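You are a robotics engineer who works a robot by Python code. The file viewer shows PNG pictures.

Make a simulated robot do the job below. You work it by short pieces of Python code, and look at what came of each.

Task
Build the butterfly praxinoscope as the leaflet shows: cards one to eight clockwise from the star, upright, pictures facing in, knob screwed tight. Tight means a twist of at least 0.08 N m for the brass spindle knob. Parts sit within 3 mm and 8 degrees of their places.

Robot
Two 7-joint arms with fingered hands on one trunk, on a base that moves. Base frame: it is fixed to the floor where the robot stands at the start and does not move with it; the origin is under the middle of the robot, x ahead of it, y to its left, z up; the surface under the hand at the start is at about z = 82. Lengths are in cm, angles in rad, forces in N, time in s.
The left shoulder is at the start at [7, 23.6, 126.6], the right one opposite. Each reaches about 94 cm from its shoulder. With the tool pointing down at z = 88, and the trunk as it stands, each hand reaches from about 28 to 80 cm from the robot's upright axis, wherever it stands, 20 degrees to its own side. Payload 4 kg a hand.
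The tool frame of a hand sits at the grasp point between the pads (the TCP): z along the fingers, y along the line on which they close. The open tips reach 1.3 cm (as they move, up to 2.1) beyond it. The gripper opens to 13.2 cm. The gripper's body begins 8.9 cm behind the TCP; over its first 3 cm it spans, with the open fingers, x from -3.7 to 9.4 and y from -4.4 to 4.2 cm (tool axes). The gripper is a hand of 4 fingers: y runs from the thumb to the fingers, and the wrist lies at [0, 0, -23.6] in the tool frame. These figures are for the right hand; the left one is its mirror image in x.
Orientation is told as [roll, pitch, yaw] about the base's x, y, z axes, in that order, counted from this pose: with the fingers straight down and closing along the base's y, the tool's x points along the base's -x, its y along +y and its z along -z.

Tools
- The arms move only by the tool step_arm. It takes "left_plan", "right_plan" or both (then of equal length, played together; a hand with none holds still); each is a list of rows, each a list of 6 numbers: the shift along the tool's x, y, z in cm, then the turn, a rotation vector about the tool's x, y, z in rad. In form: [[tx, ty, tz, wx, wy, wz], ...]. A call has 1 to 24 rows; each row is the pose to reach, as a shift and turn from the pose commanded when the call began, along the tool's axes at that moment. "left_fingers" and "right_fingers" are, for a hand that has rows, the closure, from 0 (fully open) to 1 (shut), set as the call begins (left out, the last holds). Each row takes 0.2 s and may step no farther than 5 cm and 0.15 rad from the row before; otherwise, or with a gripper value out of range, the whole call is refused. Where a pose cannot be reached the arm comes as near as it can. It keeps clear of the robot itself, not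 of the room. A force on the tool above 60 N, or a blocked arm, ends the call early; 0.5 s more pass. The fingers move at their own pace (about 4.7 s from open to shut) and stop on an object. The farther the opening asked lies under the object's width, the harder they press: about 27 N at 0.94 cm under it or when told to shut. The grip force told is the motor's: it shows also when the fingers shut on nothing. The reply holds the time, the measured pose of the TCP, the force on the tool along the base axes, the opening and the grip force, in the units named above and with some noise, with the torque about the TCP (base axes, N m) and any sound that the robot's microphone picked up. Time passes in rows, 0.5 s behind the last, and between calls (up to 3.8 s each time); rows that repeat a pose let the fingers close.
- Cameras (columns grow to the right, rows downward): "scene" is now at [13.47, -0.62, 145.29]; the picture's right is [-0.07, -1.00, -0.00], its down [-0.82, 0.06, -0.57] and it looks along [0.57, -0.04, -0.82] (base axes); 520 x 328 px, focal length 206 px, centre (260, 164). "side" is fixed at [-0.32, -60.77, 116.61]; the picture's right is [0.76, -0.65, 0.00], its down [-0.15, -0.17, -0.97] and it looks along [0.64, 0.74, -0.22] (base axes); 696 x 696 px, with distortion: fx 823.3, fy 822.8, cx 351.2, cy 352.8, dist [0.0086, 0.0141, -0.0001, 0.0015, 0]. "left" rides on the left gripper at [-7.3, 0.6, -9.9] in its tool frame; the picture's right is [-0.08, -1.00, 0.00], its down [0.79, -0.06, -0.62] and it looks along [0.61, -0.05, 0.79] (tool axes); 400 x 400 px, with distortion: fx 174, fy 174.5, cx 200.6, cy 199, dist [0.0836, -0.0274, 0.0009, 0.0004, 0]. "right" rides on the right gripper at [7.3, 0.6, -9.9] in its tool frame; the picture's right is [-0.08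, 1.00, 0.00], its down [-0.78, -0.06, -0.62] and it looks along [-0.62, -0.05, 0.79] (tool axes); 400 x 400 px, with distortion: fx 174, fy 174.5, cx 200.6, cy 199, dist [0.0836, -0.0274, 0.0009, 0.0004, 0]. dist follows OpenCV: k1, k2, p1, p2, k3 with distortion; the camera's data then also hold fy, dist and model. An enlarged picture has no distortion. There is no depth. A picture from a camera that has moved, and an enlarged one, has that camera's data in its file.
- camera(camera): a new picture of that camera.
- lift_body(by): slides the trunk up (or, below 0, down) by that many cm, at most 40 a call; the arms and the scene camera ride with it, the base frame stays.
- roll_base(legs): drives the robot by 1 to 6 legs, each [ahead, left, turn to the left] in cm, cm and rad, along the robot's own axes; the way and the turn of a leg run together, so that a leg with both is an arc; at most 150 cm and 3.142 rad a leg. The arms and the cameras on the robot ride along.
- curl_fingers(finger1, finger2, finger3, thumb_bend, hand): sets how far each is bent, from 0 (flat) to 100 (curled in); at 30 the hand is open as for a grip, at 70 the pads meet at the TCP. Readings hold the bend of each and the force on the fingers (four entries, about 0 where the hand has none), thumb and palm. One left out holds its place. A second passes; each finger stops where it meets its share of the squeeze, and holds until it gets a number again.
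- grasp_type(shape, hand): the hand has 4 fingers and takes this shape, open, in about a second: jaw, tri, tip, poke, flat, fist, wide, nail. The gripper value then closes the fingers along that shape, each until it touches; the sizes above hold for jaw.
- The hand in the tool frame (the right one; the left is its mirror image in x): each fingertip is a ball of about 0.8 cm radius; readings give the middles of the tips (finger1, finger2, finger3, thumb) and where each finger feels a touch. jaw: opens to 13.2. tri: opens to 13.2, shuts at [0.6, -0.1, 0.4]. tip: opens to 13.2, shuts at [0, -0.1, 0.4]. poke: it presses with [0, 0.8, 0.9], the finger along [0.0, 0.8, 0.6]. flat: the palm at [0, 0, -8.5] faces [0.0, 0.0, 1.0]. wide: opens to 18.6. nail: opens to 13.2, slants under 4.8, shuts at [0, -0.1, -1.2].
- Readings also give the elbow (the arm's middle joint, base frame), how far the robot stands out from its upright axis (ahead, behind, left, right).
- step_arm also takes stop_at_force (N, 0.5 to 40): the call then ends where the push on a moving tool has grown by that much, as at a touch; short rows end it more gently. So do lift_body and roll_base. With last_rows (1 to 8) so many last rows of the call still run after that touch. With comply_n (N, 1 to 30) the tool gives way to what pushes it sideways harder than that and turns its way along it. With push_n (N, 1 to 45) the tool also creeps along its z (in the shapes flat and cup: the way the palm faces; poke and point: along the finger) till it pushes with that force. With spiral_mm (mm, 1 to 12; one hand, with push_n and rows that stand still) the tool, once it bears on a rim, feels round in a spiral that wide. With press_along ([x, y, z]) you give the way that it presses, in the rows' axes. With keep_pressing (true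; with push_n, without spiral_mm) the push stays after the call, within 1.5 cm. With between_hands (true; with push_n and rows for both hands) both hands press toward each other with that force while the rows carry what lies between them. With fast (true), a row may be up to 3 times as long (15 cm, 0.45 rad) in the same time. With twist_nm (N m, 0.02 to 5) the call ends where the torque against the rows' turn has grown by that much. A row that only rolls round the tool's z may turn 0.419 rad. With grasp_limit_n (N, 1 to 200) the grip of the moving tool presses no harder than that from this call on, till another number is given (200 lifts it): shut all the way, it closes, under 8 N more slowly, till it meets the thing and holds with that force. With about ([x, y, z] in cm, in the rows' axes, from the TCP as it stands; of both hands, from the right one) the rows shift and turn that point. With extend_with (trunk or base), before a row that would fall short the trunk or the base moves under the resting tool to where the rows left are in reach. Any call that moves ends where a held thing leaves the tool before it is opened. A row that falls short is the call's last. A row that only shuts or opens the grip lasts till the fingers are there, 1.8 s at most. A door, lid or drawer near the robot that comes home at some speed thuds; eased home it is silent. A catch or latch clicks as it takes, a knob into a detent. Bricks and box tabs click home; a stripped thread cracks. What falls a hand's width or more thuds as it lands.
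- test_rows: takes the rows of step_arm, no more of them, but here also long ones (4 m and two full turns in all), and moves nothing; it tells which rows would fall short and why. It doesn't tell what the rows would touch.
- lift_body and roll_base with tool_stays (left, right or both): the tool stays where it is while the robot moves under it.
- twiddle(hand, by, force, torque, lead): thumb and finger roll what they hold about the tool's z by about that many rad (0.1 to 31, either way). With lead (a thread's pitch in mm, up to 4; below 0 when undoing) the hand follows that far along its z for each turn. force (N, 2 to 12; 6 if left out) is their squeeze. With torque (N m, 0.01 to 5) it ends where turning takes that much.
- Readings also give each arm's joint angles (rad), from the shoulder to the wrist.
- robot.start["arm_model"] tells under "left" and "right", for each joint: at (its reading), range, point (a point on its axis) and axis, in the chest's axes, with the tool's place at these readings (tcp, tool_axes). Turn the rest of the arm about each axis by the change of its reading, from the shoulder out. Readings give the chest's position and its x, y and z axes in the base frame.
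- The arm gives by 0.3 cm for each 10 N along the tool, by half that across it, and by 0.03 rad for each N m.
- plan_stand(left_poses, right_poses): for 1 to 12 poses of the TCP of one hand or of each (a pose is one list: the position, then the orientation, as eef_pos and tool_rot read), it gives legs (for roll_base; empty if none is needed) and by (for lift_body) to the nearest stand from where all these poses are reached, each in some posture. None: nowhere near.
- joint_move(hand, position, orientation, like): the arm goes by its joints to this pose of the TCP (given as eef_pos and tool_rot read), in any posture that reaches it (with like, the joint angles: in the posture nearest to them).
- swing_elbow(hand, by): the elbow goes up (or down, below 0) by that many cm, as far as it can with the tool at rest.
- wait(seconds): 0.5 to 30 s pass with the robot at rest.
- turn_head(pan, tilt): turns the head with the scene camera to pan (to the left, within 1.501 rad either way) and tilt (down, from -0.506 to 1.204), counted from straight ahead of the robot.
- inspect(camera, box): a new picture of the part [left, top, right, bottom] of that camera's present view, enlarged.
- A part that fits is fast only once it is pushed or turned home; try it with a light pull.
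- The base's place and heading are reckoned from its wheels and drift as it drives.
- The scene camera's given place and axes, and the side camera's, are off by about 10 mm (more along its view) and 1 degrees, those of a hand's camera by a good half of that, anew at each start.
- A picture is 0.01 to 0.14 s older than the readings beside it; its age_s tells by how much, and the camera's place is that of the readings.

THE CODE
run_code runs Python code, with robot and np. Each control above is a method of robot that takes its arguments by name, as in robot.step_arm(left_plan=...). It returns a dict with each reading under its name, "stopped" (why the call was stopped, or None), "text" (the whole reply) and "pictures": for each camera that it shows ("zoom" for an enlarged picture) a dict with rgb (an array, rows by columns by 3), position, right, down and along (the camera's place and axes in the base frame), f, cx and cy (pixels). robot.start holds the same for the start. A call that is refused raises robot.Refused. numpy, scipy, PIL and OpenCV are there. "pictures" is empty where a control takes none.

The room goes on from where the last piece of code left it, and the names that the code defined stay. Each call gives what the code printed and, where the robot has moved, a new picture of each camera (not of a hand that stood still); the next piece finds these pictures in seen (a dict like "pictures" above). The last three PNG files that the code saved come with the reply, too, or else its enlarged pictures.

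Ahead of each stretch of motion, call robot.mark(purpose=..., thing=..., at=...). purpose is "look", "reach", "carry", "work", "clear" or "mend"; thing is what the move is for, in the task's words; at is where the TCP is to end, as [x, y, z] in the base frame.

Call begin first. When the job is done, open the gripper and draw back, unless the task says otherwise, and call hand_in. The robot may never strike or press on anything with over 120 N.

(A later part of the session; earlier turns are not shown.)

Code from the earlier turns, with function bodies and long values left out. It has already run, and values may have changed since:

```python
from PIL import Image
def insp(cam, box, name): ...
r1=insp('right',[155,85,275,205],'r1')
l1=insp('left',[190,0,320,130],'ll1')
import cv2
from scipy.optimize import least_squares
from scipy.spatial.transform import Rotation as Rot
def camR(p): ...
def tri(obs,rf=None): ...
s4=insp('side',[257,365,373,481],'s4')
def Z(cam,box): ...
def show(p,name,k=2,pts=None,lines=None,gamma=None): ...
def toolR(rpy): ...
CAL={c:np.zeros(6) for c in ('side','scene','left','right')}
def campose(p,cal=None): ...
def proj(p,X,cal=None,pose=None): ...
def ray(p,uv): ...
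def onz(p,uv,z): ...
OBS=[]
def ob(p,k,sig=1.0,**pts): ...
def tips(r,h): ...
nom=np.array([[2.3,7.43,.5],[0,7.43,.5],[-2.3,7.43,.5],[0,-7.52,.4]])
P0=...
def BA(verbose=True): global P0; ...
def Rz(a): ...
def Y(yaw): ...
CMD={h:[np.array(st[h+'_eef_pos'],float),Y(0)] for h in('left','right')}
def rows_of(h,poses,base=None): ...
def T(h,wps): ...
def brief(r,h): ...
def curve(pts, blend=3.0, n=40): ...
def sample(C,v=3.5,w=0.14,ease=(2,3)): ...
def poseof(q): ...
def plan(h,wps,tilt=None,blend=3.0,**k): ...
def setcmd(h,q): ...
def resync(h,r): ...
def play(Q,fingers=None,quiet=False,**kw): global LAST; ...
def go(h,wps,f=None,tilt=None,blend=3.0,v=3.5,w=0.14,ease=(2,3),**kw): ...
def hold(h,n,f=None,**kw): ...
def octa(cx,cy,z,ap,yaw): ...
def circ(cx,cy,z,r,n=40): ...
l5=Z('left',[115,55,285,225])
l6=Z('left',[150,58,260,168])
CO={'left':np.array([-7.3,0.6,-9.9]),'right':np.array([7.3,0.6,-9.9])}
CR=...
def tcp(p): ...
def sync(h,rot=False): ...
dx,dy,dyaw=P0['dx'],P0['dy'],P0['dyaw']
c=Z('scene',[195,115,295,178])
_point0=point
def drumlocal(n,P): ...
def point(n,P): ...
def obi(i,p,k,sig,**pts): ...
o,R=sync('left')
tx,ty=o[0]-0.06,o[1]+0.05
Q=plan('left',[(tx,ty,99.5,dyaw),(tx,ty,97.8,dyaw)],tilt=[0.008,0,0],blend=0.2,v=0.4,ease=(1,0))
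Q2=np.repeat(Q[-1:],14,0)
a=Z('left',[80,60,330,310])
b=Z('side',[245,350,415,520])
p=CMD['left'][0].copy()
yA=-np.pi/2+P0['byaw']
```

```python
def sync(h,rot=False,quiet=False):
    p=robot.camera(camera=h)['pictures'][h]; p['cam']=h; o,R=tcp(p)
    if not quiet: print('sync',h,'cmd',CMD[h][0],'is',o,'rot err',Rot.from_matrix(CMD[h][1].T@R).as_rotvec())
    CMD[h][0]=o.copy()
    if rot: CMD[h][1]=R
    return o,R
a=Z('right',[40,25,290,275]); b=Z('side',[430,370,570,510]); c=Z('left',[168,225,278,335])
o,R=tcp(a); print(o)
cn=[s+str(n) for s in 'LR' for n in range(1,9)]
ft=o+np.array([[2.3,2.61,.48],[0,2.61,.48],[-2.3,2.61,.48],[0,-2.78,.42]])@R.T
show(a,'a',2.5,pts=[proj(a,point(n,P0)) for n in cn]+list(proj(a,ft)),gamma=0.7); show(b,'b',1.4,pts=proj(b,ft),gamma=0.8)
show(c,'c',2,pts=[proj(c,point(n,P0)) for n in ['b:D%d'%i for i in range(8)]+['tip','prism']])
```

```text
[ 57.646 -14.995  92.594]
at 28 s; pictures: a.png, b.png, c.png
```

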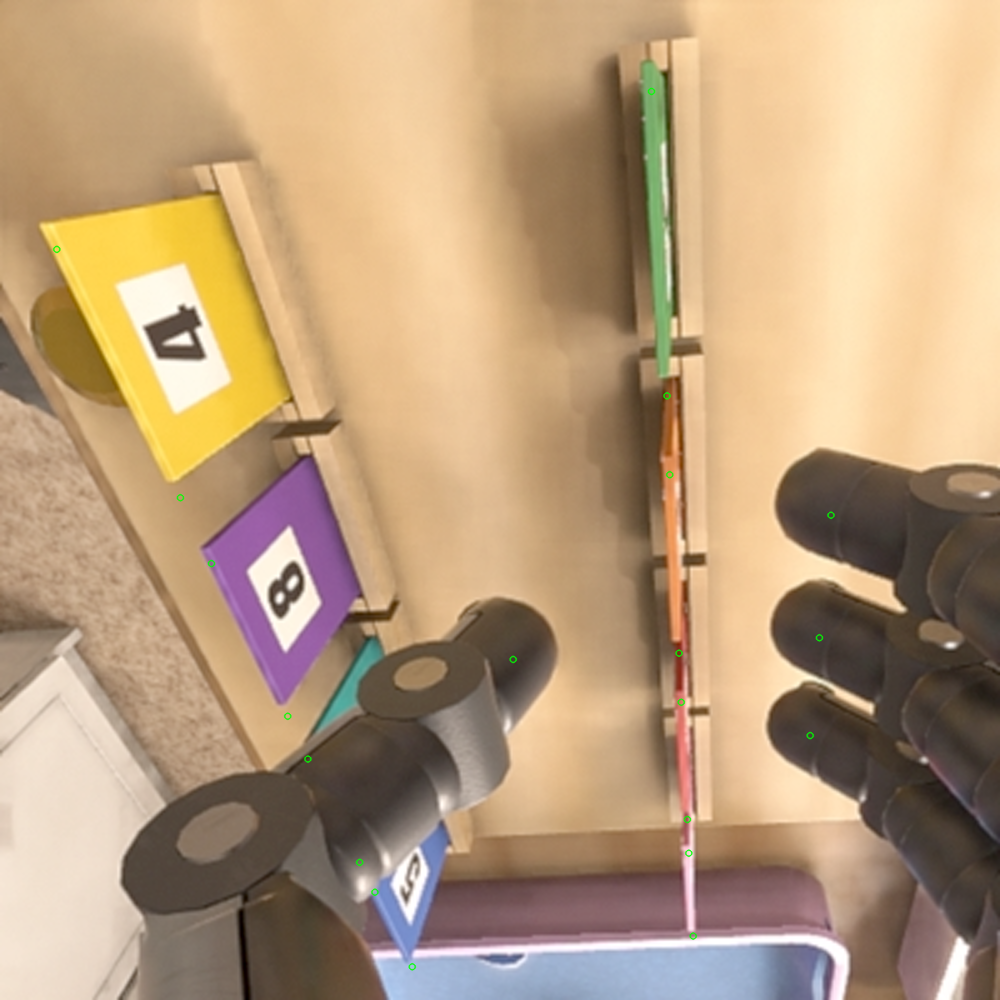

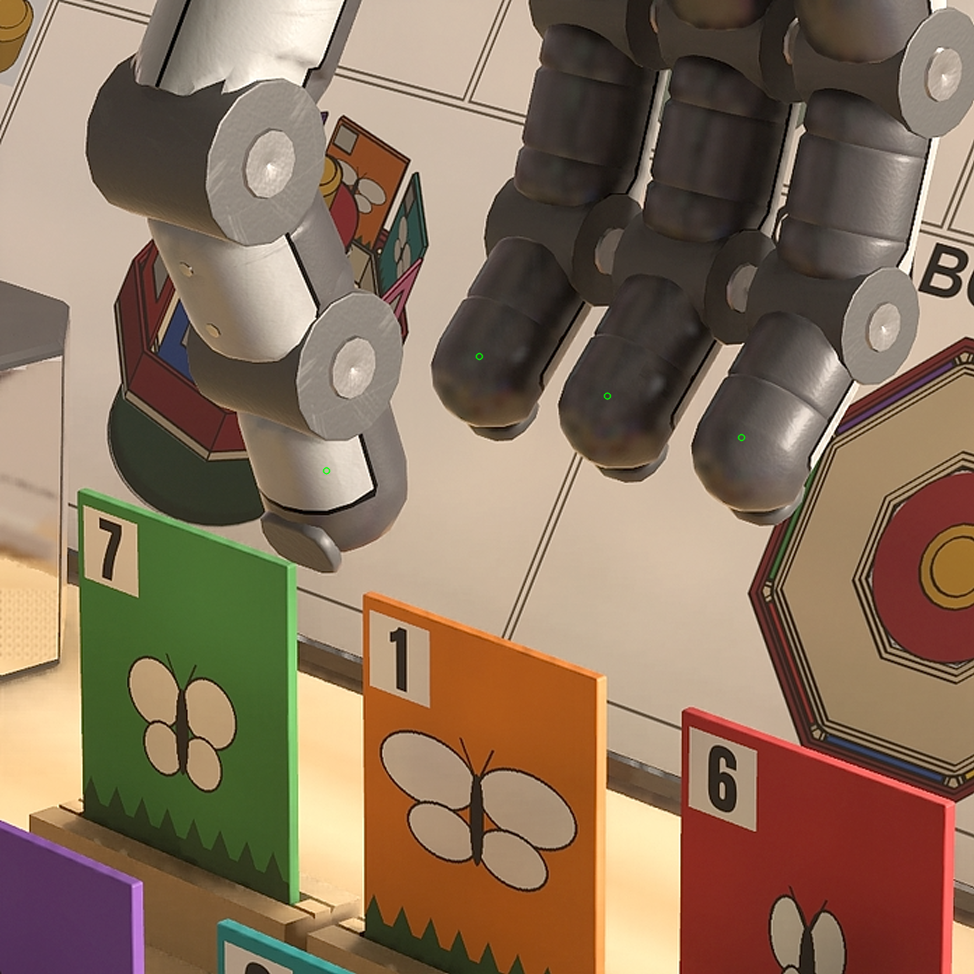

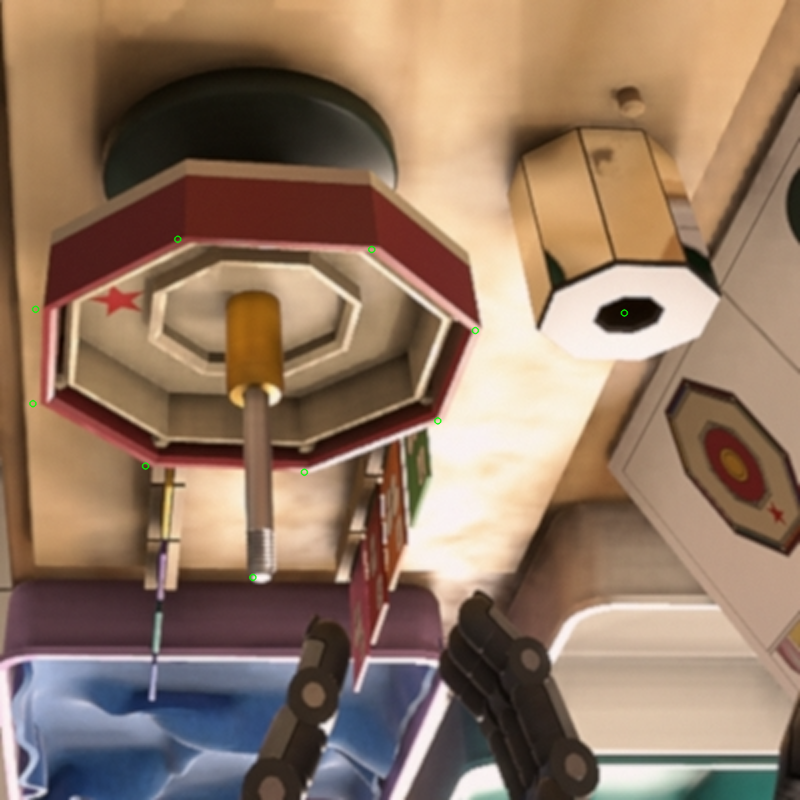

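```python
STA={}
def station(p):
    key=(p['cam'],)+tuple(np.round(p['position'],2))
    if key not in STA:
        n='S%d'%len(STA); STA[key]=(n,)+tcp(p); CAL[n]=np.zeros(6)
    return STA[key]
def rv(v): return cv2.Rodrigues(np.asarray(v,float))[0]
def toolpose(p,cal=None):
    n,o,R=station(p); c=(cal or CAL).get(n,np.zeros(6)); return o+c[:3],rv(c[3:])@R
def campose(p,cal=None):
    c=(cal or CAL)[p['cam']]
    if p['cam'] in CO:
        o,Rt=toolpose(p,cal); o=o+Rt@CO[p['cam']]; R=Rt@CR[p['cam']]
    else:
        if '_R' not in p: p['_R']=camR(p)
        o,R=np.array(p['position'],float),p['_R']
    return o+R@c[:3], R@rv(c[3:])
TOOLPT={}
for h,sx,p in (('right',1,r1),('left',-1,l1)):
    for i in range(4): TOOLPT[h[0]+'f%d'%i]=(p,nom[i]*[sx,1,1])
for i,t in enumerate([[-2.3,8.89,-.52],[0,8.89,-.52],[2.3,8.89,-.52],[0,-9.08,-.75]]): TOOLPT['lg%d'%i]=(l5,np.array(t))
for i,t in enumerate([[2.3,2.61,.48],[0,2.61,.48],[-2.3,2.61,.48],[0,-2.78,.42]]): TOOLPT['rg%d'%i]=(a,np.array(t))
ob(a,2.5,1.2,rg0=(828,500),rg1=(817,624),rg2=(808,726),rg3=(504,651))
ob(a,2.5,0.8,L4=(44,226),R4=(174,480),L8=(204,548),R8=(282,703),L7=(647,63),R7=(664,377),L1=(667,460),R1=(676,641),R3=(691,934),R5=(409,961))
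ob(b,1.4,3,rg0=(491,370),rg1=(618,410),rg2=(753,451),rg3=(334,480))
P0.update(c_x=51.7,c_y=2.8,c_z=88.1,c_yaw=-0.1)
obi('c',c,2,1,D7=(184,236),D6=(376,246),D5=(481,329),D4=(444,420),D3=(313,473),D2=(154,467),D1=(41,403),D0=(44,309))
ob(c,2,1,tip=(261,578),prism=(629,314))
def BA(verbose=True):
    global P0
    for p,*_ in OBS:
        if p['cam'] in CO: station(p)
    names=list(P0); cams=list(CAL)
    x0=np.r_[[P0[n] for n in names],np.concatenate([CAL[c] for c in cams])]
    def un(x): return dict(zip(names,x)),{c:x[len(names)+6*i:len(names)+6*i+6] for i,c in enumerate(cams)}
    def res(x):
        P,cal=un(x); out=[]; cache={}; pc={}
        for p,n,uv,s in OBS:
            if id(p) not in cache: cache[id(p)]=campose(p,cal)
            if n not in pc:
                if n in TOOLPT: o,R=toolpose(TOOLPT[n][0],cal); pc[n]=o+R@TOOLPT[n][1]
                else: pc[n]=point(n,P)
            o,R=cache[id(p)]; q=(pc[n]-o)@R
            out+= [(p['cx']+p['f']*q[0]/q[2]-uv[0])/s,(p['cy']+p['f']*q[1]/q[2]-uv[1])/s]
        for c in cams:
            sg=np.array([.7,.7,1.2,.012,.012,.012])*(1 if c in('side','scene') else .55) if c[0]!='S' else np.array([.1,.1,.1,.003,.003,.003])
            out+=list(cal[c]/sg)
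        return np.array(out)
    s=least_squares(res,x0,loss='soft_l1',f_scale=2,x_scale='jac',max_nfev=15)
    P,cal=un(s.x); P0=P; CAL.update(cal)
    print(' '.join('%s=%.3f'%(n,P[n]) for n in names if n[0] not in 'B'))
    for i,c in enumerate(cams): print(c,cal[c][:3],np.degrees(cal[c][3:]),[k for k,v in STA.items() if v[0]==c and 0])
    print('rms',np.sqrt(np.mean(s.fun**2)))
    for i,(p,n,uv,sg) in enumerate(OBS):
        e=s.fun[2*i:2*i+2]
        if np.abs(e).max()>2.5: print(p['cam'],n,e*sg)
BA()
o,R=toolpose(a); print(o,[R.T@(point(n,P0)-o) for n in('L1','R1')]); print([(k[0],v[0]) for k,v in STA.items()])
# slot geometry from the stored left view (far wall)
def drad(p,uv,z): 
    X=onz(p,np.array(uv)/2.5,P0['zb']+z)-[P0['dx'],P0['dy'],0]; return (Rz(-P0['dyaw'])@X)[:2]
print('cam rel',Rz(-P0['dyaw'])@(campose(l6)[0]-[P0['dx'],P0['dy'],P0['zb']]))
for nm,uvs,z in [('outer top',[(170,90),(870,158)],2.58),('red chamfer foot',[(186,131),(853,195)],2.3),('dark outer',[(266,164),(748,209)],0.5),('dark inner',[(266,184),(748,228)],0.5),('inner top outer edge',[(226,223),(784,273)],2.0),('inner top inner edge',[(234,250),(771,297)],2.0),('ring top',[(347,521),(619,541)],1.0),('ring foot',[(360,563),(599,583)],.75)]:
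    print(nm,[drad(l6,u,z) for u in uvs])
print('inner wall top corner',tri([(l6,(234/2.5,250/2.5)),(s4,(507,251))]), 'foot', onz(s4,(508,321),P0['zb']+0.5))
print('ring top corner',tri([(l6,(347/2.5,521/2.5)),(s4,(440,323))]))
```

```text
zb=83.099 dx=61.973 dy=17.522 dyaw=-0.100 dR=7.072 dH=2.583 slvH=3.502 sx=51.726 sy=2.820 ztip=96.717 zsh=88.110 zc=89.315 W=4.153 byaw=-0.057 capx=49.585 capy=24.887 capz=84.502 kx=45.180 ky=-10.332 kz=85.125 px=64.025 py=2.065 pz=88.574 x4=48.674 y4=-10.027 x8=48.318 y8=-15.602 x2=47.955 y2=-21.192 x5=47.641 y5=-26.767 x7=58.203 y7=-9.403 x1=57.854 y1=-14.992 x6=57.521 y6=-20.568 x3=57.180 y3=-26.154 a_x=51.784 a_y=2.771 a_z=98.473 a_yaw=-0.104 a_rx=0.012 a_ry=-0.001 b_x=51.733 b_y=2.838 b_z=88.123 b_yaw=-0.102 b_rx=0.002 b_ry=0.001 c_x=51.724 c_y=2.722 c_z=88.050 c_yaw=-0.094
side [0.578 0.605 0.791] [ 0.314 -0.091  0.532] []
scene [-0.156 -0.186 -0.874] [-0.381 -0.188 -1.066] []
left [-0.17   0.112  0.049] [0.458 0.459 0.192] []
right [-0.535  0.244 -0.05 ] [-0.154 -0.101 -0.09 ] []
S0 [-0.03   0.026 -0.131] [ 0.064 -0.023 -0.05 ] []
S1 [0.052 0.017 0.061] [0.01  0.027 0.011] []
S2 [-0.033 -0.026  0.086] [-0.001  0.027  0.102] []
S3 [-0.029  0.025  0.096] [-0.065 -0.053 -0.073] []
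S4 [ 0.016  0.032 -0.035] [-0.006  0.018  0.021] []
S5 [ 0.021 -0.069 -0.113] [ 0.002  0.168 -0.026] []
S6 [-0.005 -0.007  0.023] [ 0.099  0.005 -0.016] []
rms 0.5626004240441599
side D5 [4.728 0.208]
[ 57.666 -15.064  92.481] [array([2.165, 0.209, 3.161]), array([-1.989,  0.212,  3.167])]
[('right', 'S0'), ('left', 'S1'), ('left', 'S2'), ('left', 'S3'), ('left', 'S4'), ('right', 'S5'), ('left', 'S6')]
cam rel [ 7.037  0.636 17.594]
outer top [array([6.546, 2.695]), array([ 6.533, -2.698])]
red chamfer foot [array([6.286, 2.617]), array([ 6.274, -2.681])]
dark outer [array([6.013, 2.154]), array([ 6.009, -2.154])]
dark inner [array([5.866, 2.153]), array([ 5.867, -2.181])]
inner top outer edge [array([5.677, 2.346]), array([ 5.679, -2.293])]
inner top inner edge [array([5.494, 2.283]), array([ 5.501, -2.218])]
ring top [array([3.25 , 1.322]), array([ 3.268, -1.323])]
ring foot [array([2.815, 1.19 ]), array([ 2.805, -1.206])]
inner wall top corner (array([67.677, 19.233, 85.165]), array([0.005, 0.005])) foot [67.598 19.127 83.599]
ring top corner (array([65.295, 18.559, 84.151]), array([0.074, 0.074]))
at 28 s; pictures: none, as the robot has not moved
```

```python
o,R=toolpose(a)
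for nm,ua,ub,x0 in [('th1',(420,675),(353,367),0),('th2',(218,831),(270,163),0),('f1',(972,485),(883,327),2.3)]:
    s=least_squares(lambda v:np.r_[proj(a,o+R@[x0+v[0],v[1],v[2]])-np.array(ua)/2.5,(proj(b,o+R@[-x0-v[0],v[1],v[2]])-np.array(ub)/1.4)/2],[1,-4,-2]); print(nm,s.x,s.fun)
print(T('right',[((57,-15,103),yA)]+[((51.7+6*np.cos(f),2.75+6*np.sin(f),95),f-np.pi/2) for f in np.radians([39,84,129,174,219,264,309,354.6])]+[((P0['x%d'%n],P0['y%d'%n],88.7),yA+2*np.pi) for n in (7,8,6,5)]))
```

```text
th1 [ 1.014 -3.633 -1.551] [ 0.303 -0.926 -0.652 -0.644]
th2 [ 1.097 -5.296 -4.503] [ 0.156 -0.799 -0.517 -0.855]
f1 [ 0.844  4.077 -1.122] [ 0.313 -0.432 -0.648 -0.102]
right hand would fall short: row 6, 7, 8, 9 (row 6: joint 5, 7 at its end (1 is at the shoulder); short by 2.1 cm and 2.566 rad; another posture of the arm reaches the last pose; with extend_with the robot looks for a place from which the rows are in reach)
right fingertips at the last pose, as now bent (base frame): [[50.2, -24.7, 88.3], [50.0, -27.0, 88.3], [49.9, -29.3, 88.3], [44.7, -26.7, 88.4]]
at 28 s; pictures: scene, side
```

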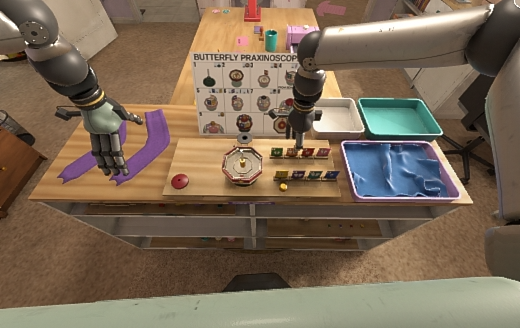

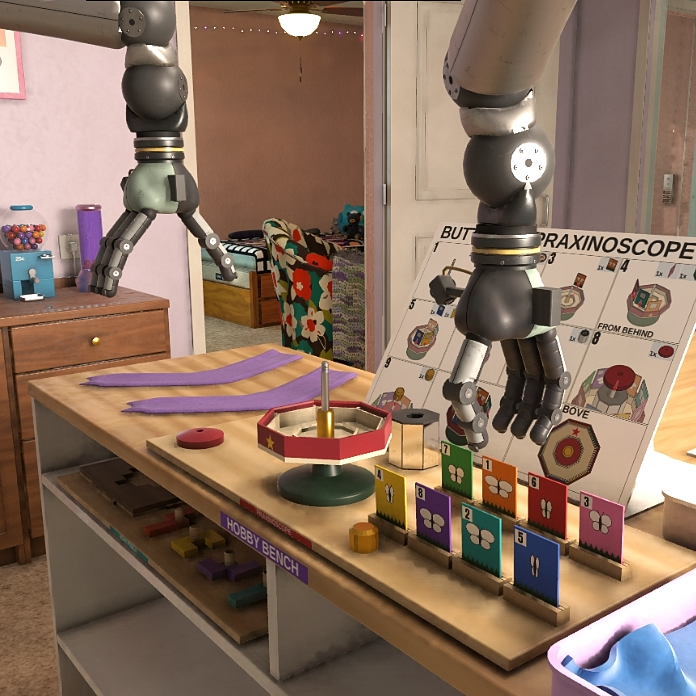

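```python
def rows_of(h,poses,base=None):
    p0,Rr=base or CMD[h]; out=[]; prev=np.zeros(3)
    for p,R in poses:
        w=Rot.from_matrix(Rr.T@R).as_rotvec(); n=np.linalg.norm(w)
        if n>1e-6: w=min([w*(1+2*np.pi*k/n) for k in(-1,0,1)],key=lambda u:np.linalg.norm(u-prev))
        prev=w; out.append(list(map(float,np.r_[Rr.T@(np.asarray(p)-p0),w])))
    return out
print(T('right',[((57,-15,103),yA)]+[((51.7+6*np.cos(f),2.75+6*np.sin(f),95),f-np.pi/2) for f in np.radians([39,84,129,174,219,264,309,354.6])]+[((P0['x%d'%n],P0['y%d'%n],88.7),yA+2*np.pi-0.001) for n in (7,8,6,5)]))
sync('right'); CMD['right'][0]=toolpose(a)[0]
ZG=88.8
robot.mark(purpose='reach',thing='card 1',at=[P0['x1'],P0['y1'],ZG])
r=go('right',[(P0['x1']+0.02,P0['y1'],ZG,yA)],f=0.88,v=1.2,ease=(1,2),quiet=True)
a=Z('right',[145,90,275,220]); o,R=tcp(a); print(o)
show(a,'a',2,pts=[proj(a,point(n,P0)) for n in cn],gamma=0.6)
```

```text
right hand would fall short: row 10, 11, 12, 13 (row 10: joint 3, 7 at its end (1 is at the shoulder); short by 7.5 cm and 0.035 rad; another posture of the arm reaches the last pose; with extend_with the robot looks for a place from which the rows are in reach)
right fingertips at the last pose, as now bent (base frame): [[50.2, -24.7, 88.3], [50.0, -27.0, 88.3], [49.9, -29.3, 88.3], [44.7, -26.7, 88.4]]
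sync right cmd [ 57.822 -15.084  92.5  ] is [ 57.646 -14.995  92.594] rot err [ 0.006 -0.001  0.   ]
[ 57.765 -15.054  88.944]
at 30 s; pictures: scene, right, side, a.png
```

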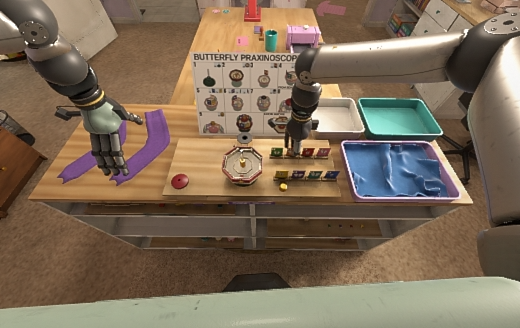

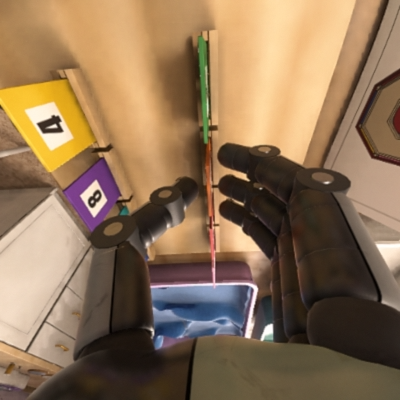

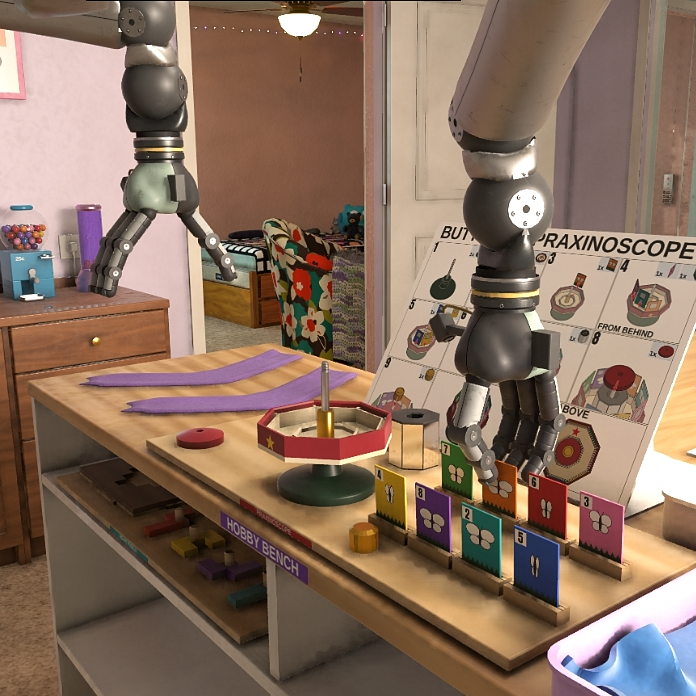

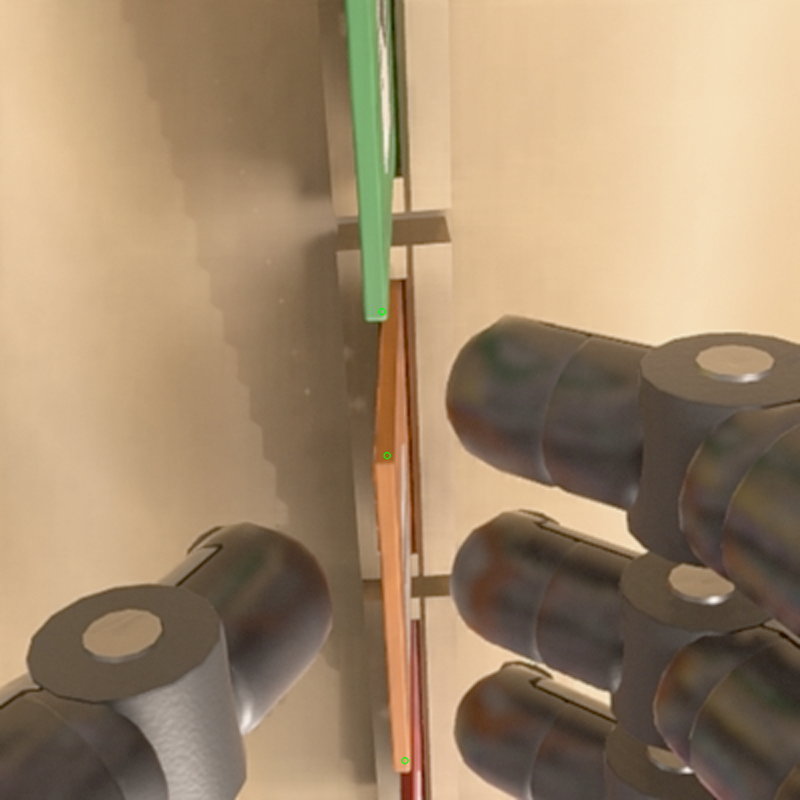

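```python
sync('right'); p=CMD['right'][0]
q=np.r_[p[0]+0.08,p[1],p[2],yA,0,0,0]
r=play({'right':np.repeat(q[None],4,0)},{'right':1.0},grasp_limit_n=10)
a=Z('right',[145,90,275,220]); o,R=tcp(a); print(o); b=Z('side',[440,425,556,541])
def side_by_side(name,*files):
    ims=[Image.open(f+'.png') for f in files]; W=sum(i.width for i in ims); H=max(i.height for i in ims)
    o=Image.new('RGB',(W,H)); x=0
    for i in ims: o.paste(i,(x,0)); x+=i.width
    o.save(name+'.png')
show(a,'a',2,gamma=0.6); show(b,'b',1,gamma=0.8)
```

```text
sync right cmd [ 57.874 -14.992  88.8  ] is [ 57.765 -15.054  88.944] rot err [ 0.007 -0.001 -0.001]
right rows 4 cmd [ 57.845 -15.054  88.944] -1.628
t=31.6 stopped: None
   eef_pos [57.99, -15.0, 88.89]
   tool_rot [-0.003, -0.003, -1.631]
   contact_force [1.1, 0.3, -0.3]
   torque [-0.03, -0.02, -0.02]
   opening 0.0
   grip_force 9.7
   finger forces [3.4, 3.6, 3.2, 0.0, 9.5, 0.0]
   fingertips [[2.27, 0.72, 0.56], [-0.02, 0.85, 0.55], [-2.24, 0.66, 0.4], [-0.01, -0.73, 0.31]]
   joint angles [1.756, 0.405, -2.079, 1.501, -1.148, 0.197, 2.724]
  * left_mean force [-0.04, -0.15, 0.21]
  * right_mean force [0.63, 0.15, -0.39]
  * right_touch [[2.16, 0.07, 0.43], [0.03, 0.15, 0.49], [-2.01, 0.14, 0.55], [0.03, 0.08, 0.23]]
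  * right joints allow a turn about the tool's z of [0.349, -5.934]
[ 57.952 -14.956  88.862]
at 32 s; pictures: scene, right, side, a.png, b.png
```

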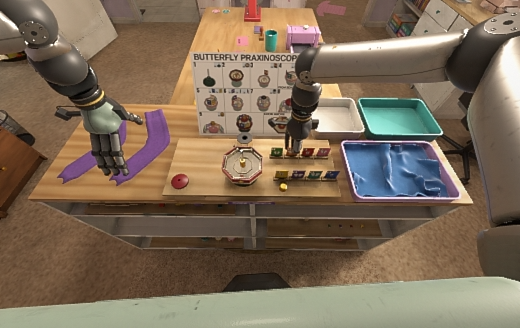

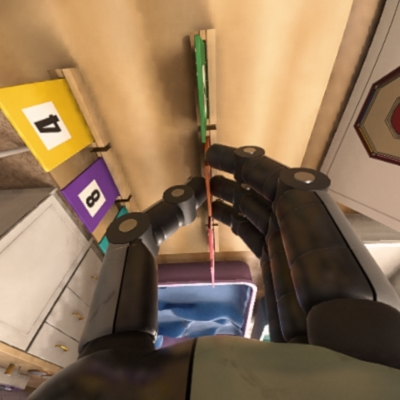

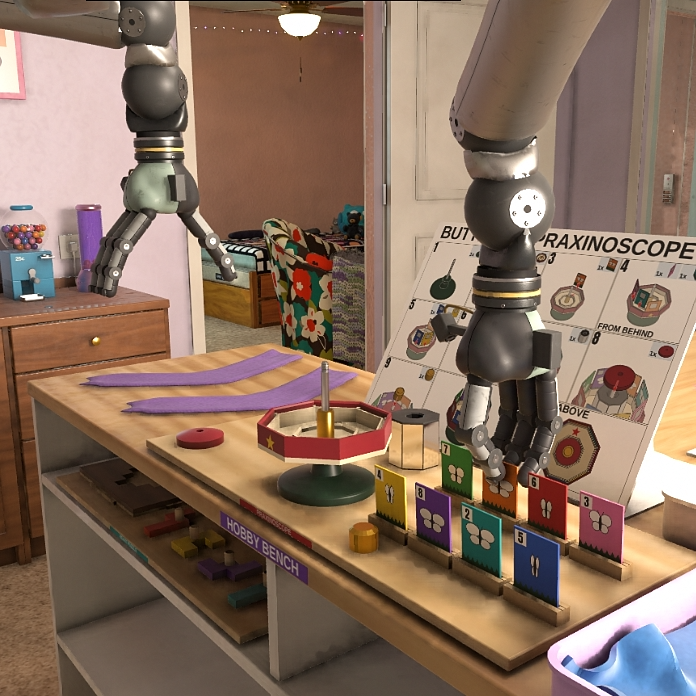

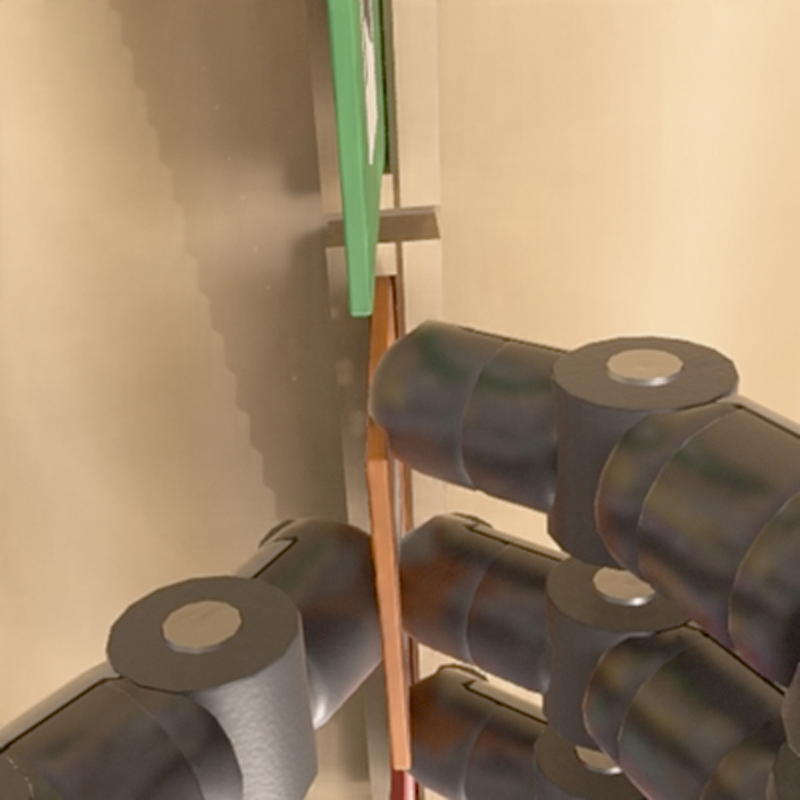

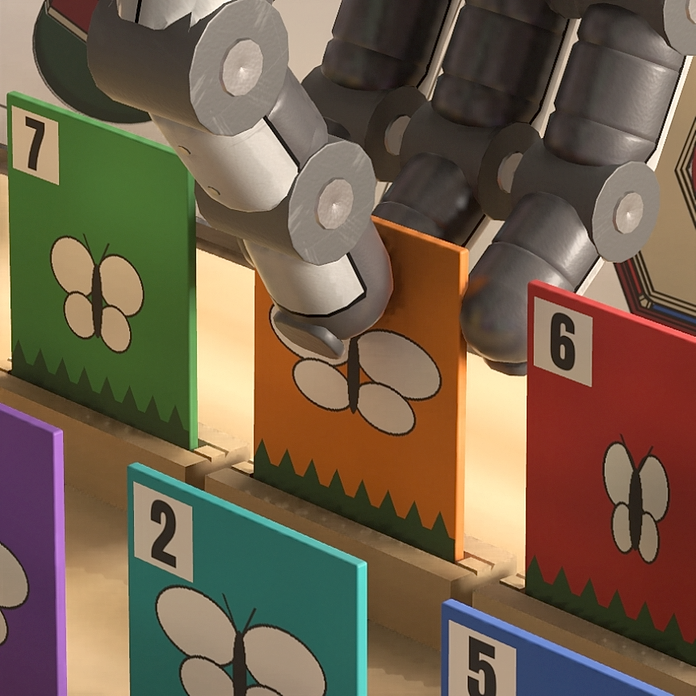

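```python
DR=dict(x=51.72,y=2.78,z=88.11,yaw=-0.095); RS=5.98
def slot(n,D=None):
    D=D or DR; f=D['yaw']+np.pi-(n-1)*np.pi/4
    if n>4: f+=2*np.pi
    return D['x']+RS*np.cos(f),D['y']+RS*np.sin(f),f-np.pi/2
sync('right'); p=CMD['right'][0].copy(); X,Yy,ya=slot(1)
robot.mark(purpose='carry',thing='card 1',at=[X,Yy,94.2])
r=go('right',[(p[0],p[1],p[2]+7.5,yA),(p[0]-3,p[1]+4,100,yA+0.6),(X,Yy,100,ya-0.1),(X,Yy,98,ya)],blend=[2,3,1.5],ease=(3,3))
a=Z('right',[110,60,300,250]); o,R=tcp(a); print(o); b=Z('side',[215,340,345,470]); c=Z('left',[160,240,240,320])
show(a,'a',2,gamma=0.7); show(b,'b',1.3); show(c,'c',2,gamma=0.7)
```

```text
sync right cmd [ 57.845 -15.054  88.944] is [ 57.952 -14.956  88.862] rot err [ 0.006 -0.002 -0.001]
right rows 27 cmd [45.767  3.347 98.   ] 1.476
t=38.1 stopped: None
   eef_pos [45.61, 3.22, 98.1]
   tool_rot [-0.002, 0.004, 1.473]
   contact_force [0.1, -0.1, -0.3]
   torque [0.01, -0.04, 0.0]
   opening 0.0
   grip_force 9.7
   finger forces [2.9, 3.4, 3.4, 0.0, 9.7, 0.0]
   fingertips [[2.27, 0.72, 0.56], [0.03, 0.65, 0.52], [-2.24, 0.66, 0.4], [0.01, -0.78, 0.23]]
   joint angles [2.154, -0.005, -2.161, 1.822, -0.869, 0.426, 0.33]
  * right_touch [[2.13, 0.05, 0.4], [-0.03, 0.18, 0.51], [-1.96, 0.18, 0.41], [0.06, -0.09, 0.37]]
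  * right joints allow a turn about the tool's z of [2.793, -2.793]
[45.778  3.368 98.045]
at 38 s; pictures: scene, right, side, a.png, b.png, c.png
```

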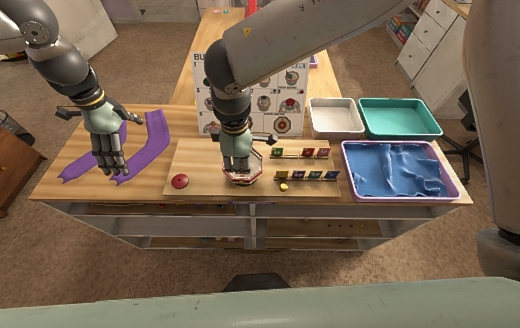

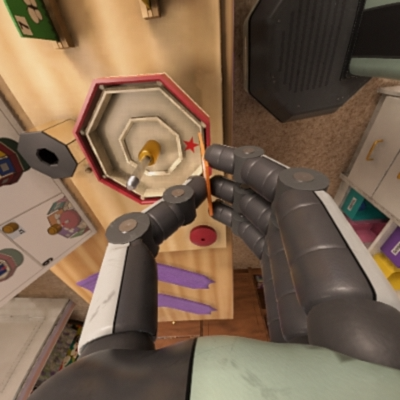

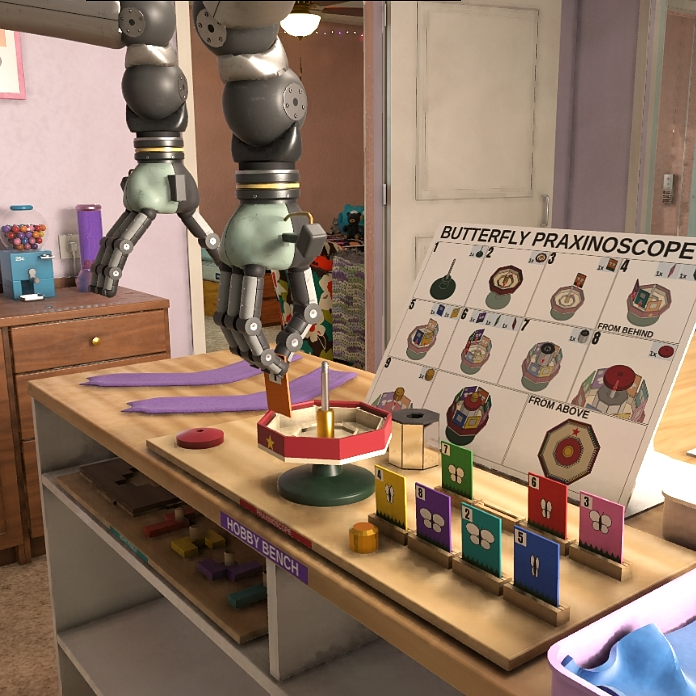

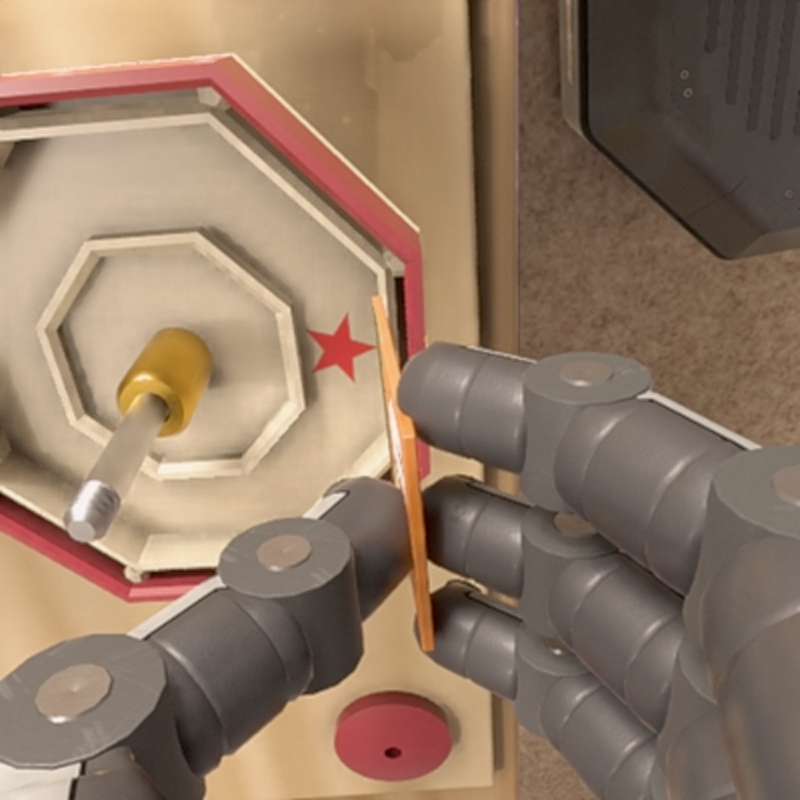

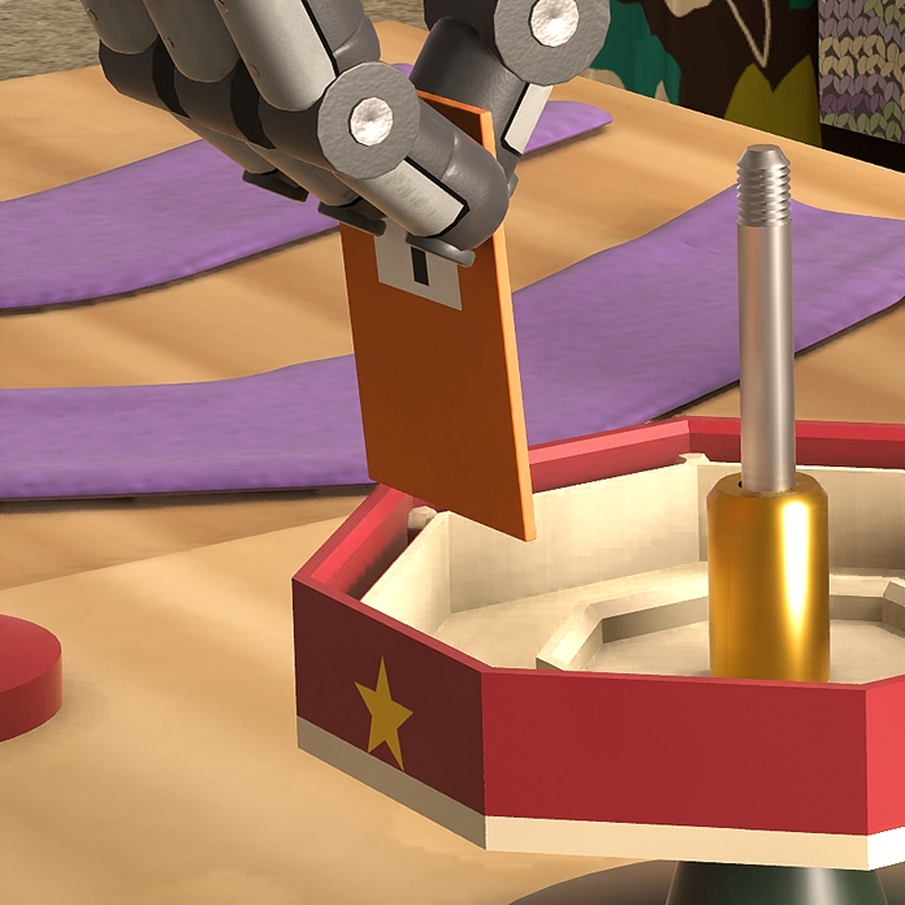

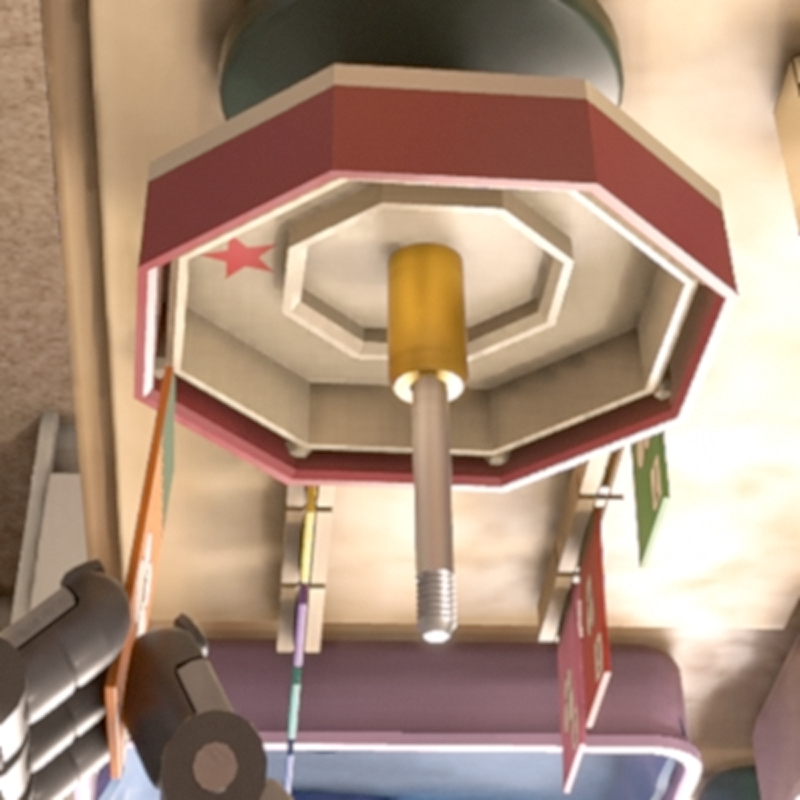

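```python
obi('c',a,2,0.8,D1=(417,231),D2=(232,57),D0=(430,474),D6=(128,601)); ob(a,2,1,tip=(81,531),cap=(393,752))
obi('c',b,1.3,1.2,D0=(292,579),D1=(481,672),D2=(865,689),E0=(298,747),E1=(486,849),E2=(868,871)); ob(b,1.3,1.2,tip=(763,149))
obi('c',c,2,1,D0=(138,267),D1=(134,398),D2=(290,484),D3=(503,490),D4=(681,417),D5=(737,292),D6=(596,184),D7=(333,170)); ob(c,2,1,tip=(436,636))
BA()
CW=P0['W']
def cardR(v): return Rot.from_rotvec(v[3:6]).as_matrix()
def cardpt(v,loc,tp):   # v: bottom-centre and turn in the tool frame; loc: x along, y across, z (negative = up)
    return tp[0]+(v[:3]+np.asarray(loc)@cardR(v).T)@tp[1].T
tp=toolpose(a)
oo=[(a,2,1,0,(377,297)),(a,2,1,1,(409,438)),(a,2,-1,1,(429,651)),(b,1.3,1,1,(486,112)),(b,1.3,1,0,(531,541)),(b,1.3,-1,0,(373,476)),(c,2,-1,0,(168,366)),(c,2,-1,1,(111,688)),(c,2,1,1,(116,777))]
s=least_squares(lambda v:np.concatenate([proj(p,cardpt(v,[sx*CW/2,0,-t*v[6]],tp))-np.array(uv)/k for p,k,sx,t,uv in oo]),[0,0,5.5,0,0,0,6])
print(s.x,s.fun); CV=s.x[:6]; print(tp[0],cardpt(CV,[0,0,0],tp))
```

```text
zb=83.144 dx=61.964 dy=17.504 dyaw=-0.100 dR=7.061 dH=2.584 slvH=3.501 sx=51.737 sy=2.824 ztip=96.742 zsh=88.141 zc=89.345 W=4.149 byaw=-0.057 capx=49.588 capy=24.860 capz=84.544 kx=45.198 ky=-10.324 kz=85.159 px=64.015 py=2.062 pz=88.617 x4=48.688 y4=-10.019 x8=48.333 y8=-15.588 x2=47.971 y2=-21.174 x5=47.658 y5=-26.742 x7=58.206 y7=-9.393 x1=57.858 y1=-14.975 x6=57.526 y6=-20.545 x3=57.186 y3=-26.125 a_x=51.794 a_y=2.771 a_z=98.490 a_yaw=-0.103 a_rx=0.012 a_ry=-0.001 b_x=51.742 b_y=2.833 b_z=88.153 b_yaw=-0.102 b_rx=0.001 b_ry=0.001 c_x=51.714 c_y=2.839 c_z=88.141 c_yaw=-0.100
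side [0.612 0.616 0.886] [ 0.337 -0.111  0.522] []
scene [-0.161 -0.208 -0.828] [-0.378 -0.188 -1.069] []
left [-0.179  0.115  0.048] [0.452 0.5   0.242] []
right [-0.538  0.237 -0.031] [-0.155 -0.066 -0.088] []
S0 [-0.019  0.03  -0.132] [ 0.057 -0.046 -0.055] []
S1 [0.073 0.016 0.055] [0.058 0.04  0.035] []
S2 [-0.047 -0.039  0.11 ] [0.017 0.034 0.117] []
S3 [-0.028  0.026  0.096] [-0.04  -0.06  -0.053] []
S4 [ 0.016  0.028 -0.023] [0.004 0.012 0.033] []
S5 [ 0.02  -0.055 -0.082] [ 0.002  0.188 -0.031] []
S6 [0.025 0.007 0.034] [ 0.082 -0.004 -0.094] []
S7 [-0.  0. -0.] [ 0.  0. -0.] []
S8 [-0.028 -0.054 -0.108] [-0.023  0.03   0.018] []
S9 [-0.02  0.04  0.04] [ 0.021 -0.109 -0.017] []
rms 0.9867564349421253
side D5 [4.78  0.302]
right c:D1 [ 3.083 11.447]
right c:D2 [-9.041  0.166]
left c:D4 [2.513 0.609]
[ 0.168 -0.386  5.583  0.08   0.002 -0.034  6.199] [-0.232 -0.489  0.066 -0.849  0.806 -0.397 -0.504 -0.204 -0.478 -0.718 -0.339  0.382  1.241 -0.598  0.589  0.31   1.369  0.184]
[45.749  3.314 97.936] [46.136  3.084 92.355]
at 38 s; pictures: none, as the robot has not moved
```

```python
for i,(p,n,uv,sg) in enumerate(OBS):
    if p is a and n in('c:D1','c:D2'): OBS[i]=(p,n.replace('D','E'),uv,sg)
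import io,contextlib
with contextlib.redirect_stdout(io.StringIO()) as f: BA()
print(f.getvalue()[-420:])
DR=dict(x=P0['c_x'],y=P0['c_y'],z=P0['c_z'],yaw=P0['c_yaw']); CH=6.2; CW=P0['W']
def fitcard(oo,tp,prior=None,ps=(.3,.3,.3,.1,.03,.05)):
    prior=np.array([0.05,-0.3,5.6,0.06,0,0]) if prior is None else prior
    s=least_squares(lambda v:np.r_[np.concatenate([proj(p,cardpt(v,[sx*CW/2,0,-t*CH],tp))-np.array(uv)/k for p,k,sx,t,uv in oo]),(v-prior)/ps],prior)
    print('card',s.x,'res',np.round(s.fun[:-6],1)); return s.x
tp=toolpose(a); CV=fitcard(oo,tp)
def target(n,hz,CV):
    X,Yy,ya=slot(n); R=Y(ya)@cardR(CV).T
    return np.r_[np.array([X,Yy,DR['z']+hz])-R@CV[:3],ya,-CV[3:6]]
def carderr(n,CV,tp):
    X,Yy,ya=slot(n); e=Y(ya).T@(cardpt(CV,[0,0,0],tp)-[X,Yy,DR['z']]); w=Rot.from_matrix(Y(ya).T@tp[1]@cardR(CV)).as_rotvec()
    print('bottom: along %.3f out %.3f height %.3f'%(e[0],e[1],-e[2]),'turn',w); return e,w
carderr(1,CV,tp)
CMD['right']=[tp[0].copy(),tp[1].copy()]
q=target(1,2.5,CV); q0=q.copy(); q0[2]+=0.6
r=play({'right':plan('right',[q0,q],blend=0.3,v=0.5,ease=(1,1))})
def box(cam,X,half,aspect=1):
    p=robot.camera(camera=cam)['pictures'][cam]; p['cam']=cam; o,R=campose(p); q=(np.asarray(X)-o)@R; u=q[:2]/q[2]
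    if 'dist' in p: r2=u@u; u=u*(1+p['dist'][0]*r2+p['dist'][1]*r2*r2)
    u=u*p['f']+[p['cx'],p['cy']]; return Z(cam,[u[0]-half,u[1]-half*aspect,u[0]+half,u[1]+half*aspect])
def cardlines(p,CV,tp): return [proj(p,cardpt(CV,[[CW/2,0,0],[CW/2,0,-CH],[-CW/2,0,-CH],[-CW/2,0,0],[CW/2,0,0]],tp))]
def drumpts(D=None):
    D=D or DR; AP=P0['dR']*np.cos(np.pi/8); out={}
    for nm,ap,z in (('D',AP,P0['dH']),('E',AP,0),('I',5.5,2.07),('G',3.25,1.03)):
        for i,v in enumerate(octa(D['x'],D['y'],D['z']+z,ap,D['yaw'])[:8]): out[nm+str(i)]=v
    out['tip']=point('tip',P0); return out
def views(n):
    X,Yy,ya=slot(n); c0=np.array([X,Yy,DR['z']+4.5]); m=0.7*c0+0.3*np.array([DR['x'],DR['y'],c0[2]])
    return Z('right',[115,80,260,225]),box('side',m,62),box('left',m,36)
a,b,c=views(1); tp=toolpose(a); print(tp[0])
for p,nm,k,g in((a,'a',2,.7),(b,'b',1.15,None),(c,'c',2,.7)): show(p,nm,k,gamma=g,pts=list(proj(p,list(drumpts().values())))+list(cardlines(p,CV,tp)[0]))
```

```text
43 0.102] []
S3 [-0.029  0.026  0.092] [-0.037 -0.057 -0.064] []
S4 [ 0.017  0.03  -0.025] [0.009 0.02  0.024] []
S5 [ 0.025 -0.044 -0.087] [ 0.011  0.167 -0.011] []
S6 [0.035 0.019 0.028] [ 0.096 -0.017 -0.068] []
S7 [-0. -0. -0.] [-0.  0.  0.] []
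S8 [-0.076 -0.129 -0.063] [-0.004 -0.02  -0.034] []
S9 [-0.014  0.061  0.038] [ 0.036 -0.121  0.017] []
rms 0.5717363668862663
side D5 [4.75 0.24]
left c:D4 [2.599 0.488]

card [ 0.116 -0.417  5.635  0.08   0.002 -0.033] res [-0.9  0.5 -1.   0.2 -0.2 -0.2 -0.9  0.5 -0.5  0.2 -0.   1.   0.6  0.4 -0.3  1.4  0.2  1.1]
bottom: along 0.386 out -0.372 height 4.221 turn [ 0.085  0.006 -0.036]
right rows 5 cmd [45.848  3.587 96.278] 1.472
t=39.5 stopped: None
   eef_pos [45.81, 3.57, 96.15]
   tool_rot [0.083, 0.0, 1.438]
   contact_force [0.2, 0.1, 0.3]
   torque [-0.02, -0.02, -0.01]
   opening 0.0
   grip_force 9.6
   finger forces [2.7, 3.6, 2.9, 0.0, 8.9, 0.1]
   fingertips [[2.27, 0.72, 0.56], [0.03, 0.65, 0.52], [-2.24, 0.66, 0.4], [0.01, -0.78, 0.23]]
   joint angles [2.089, -0.009, -2.178, 1.745, -0.859, 0.485, 0.311]
  * right_touch [[2.2, 0.17, 0.45], [-0.04, 0.11, 0.53], [-2.01, 0.17, 0.37], [0.06, 0.0, 0.42]]
  * right joints allow a turn about the tool's z of [2.793, -3.491]
[46.101  3.689 96.323]
at 39 s; pictures: scene, right, side, a.png, b.png, c.png
```

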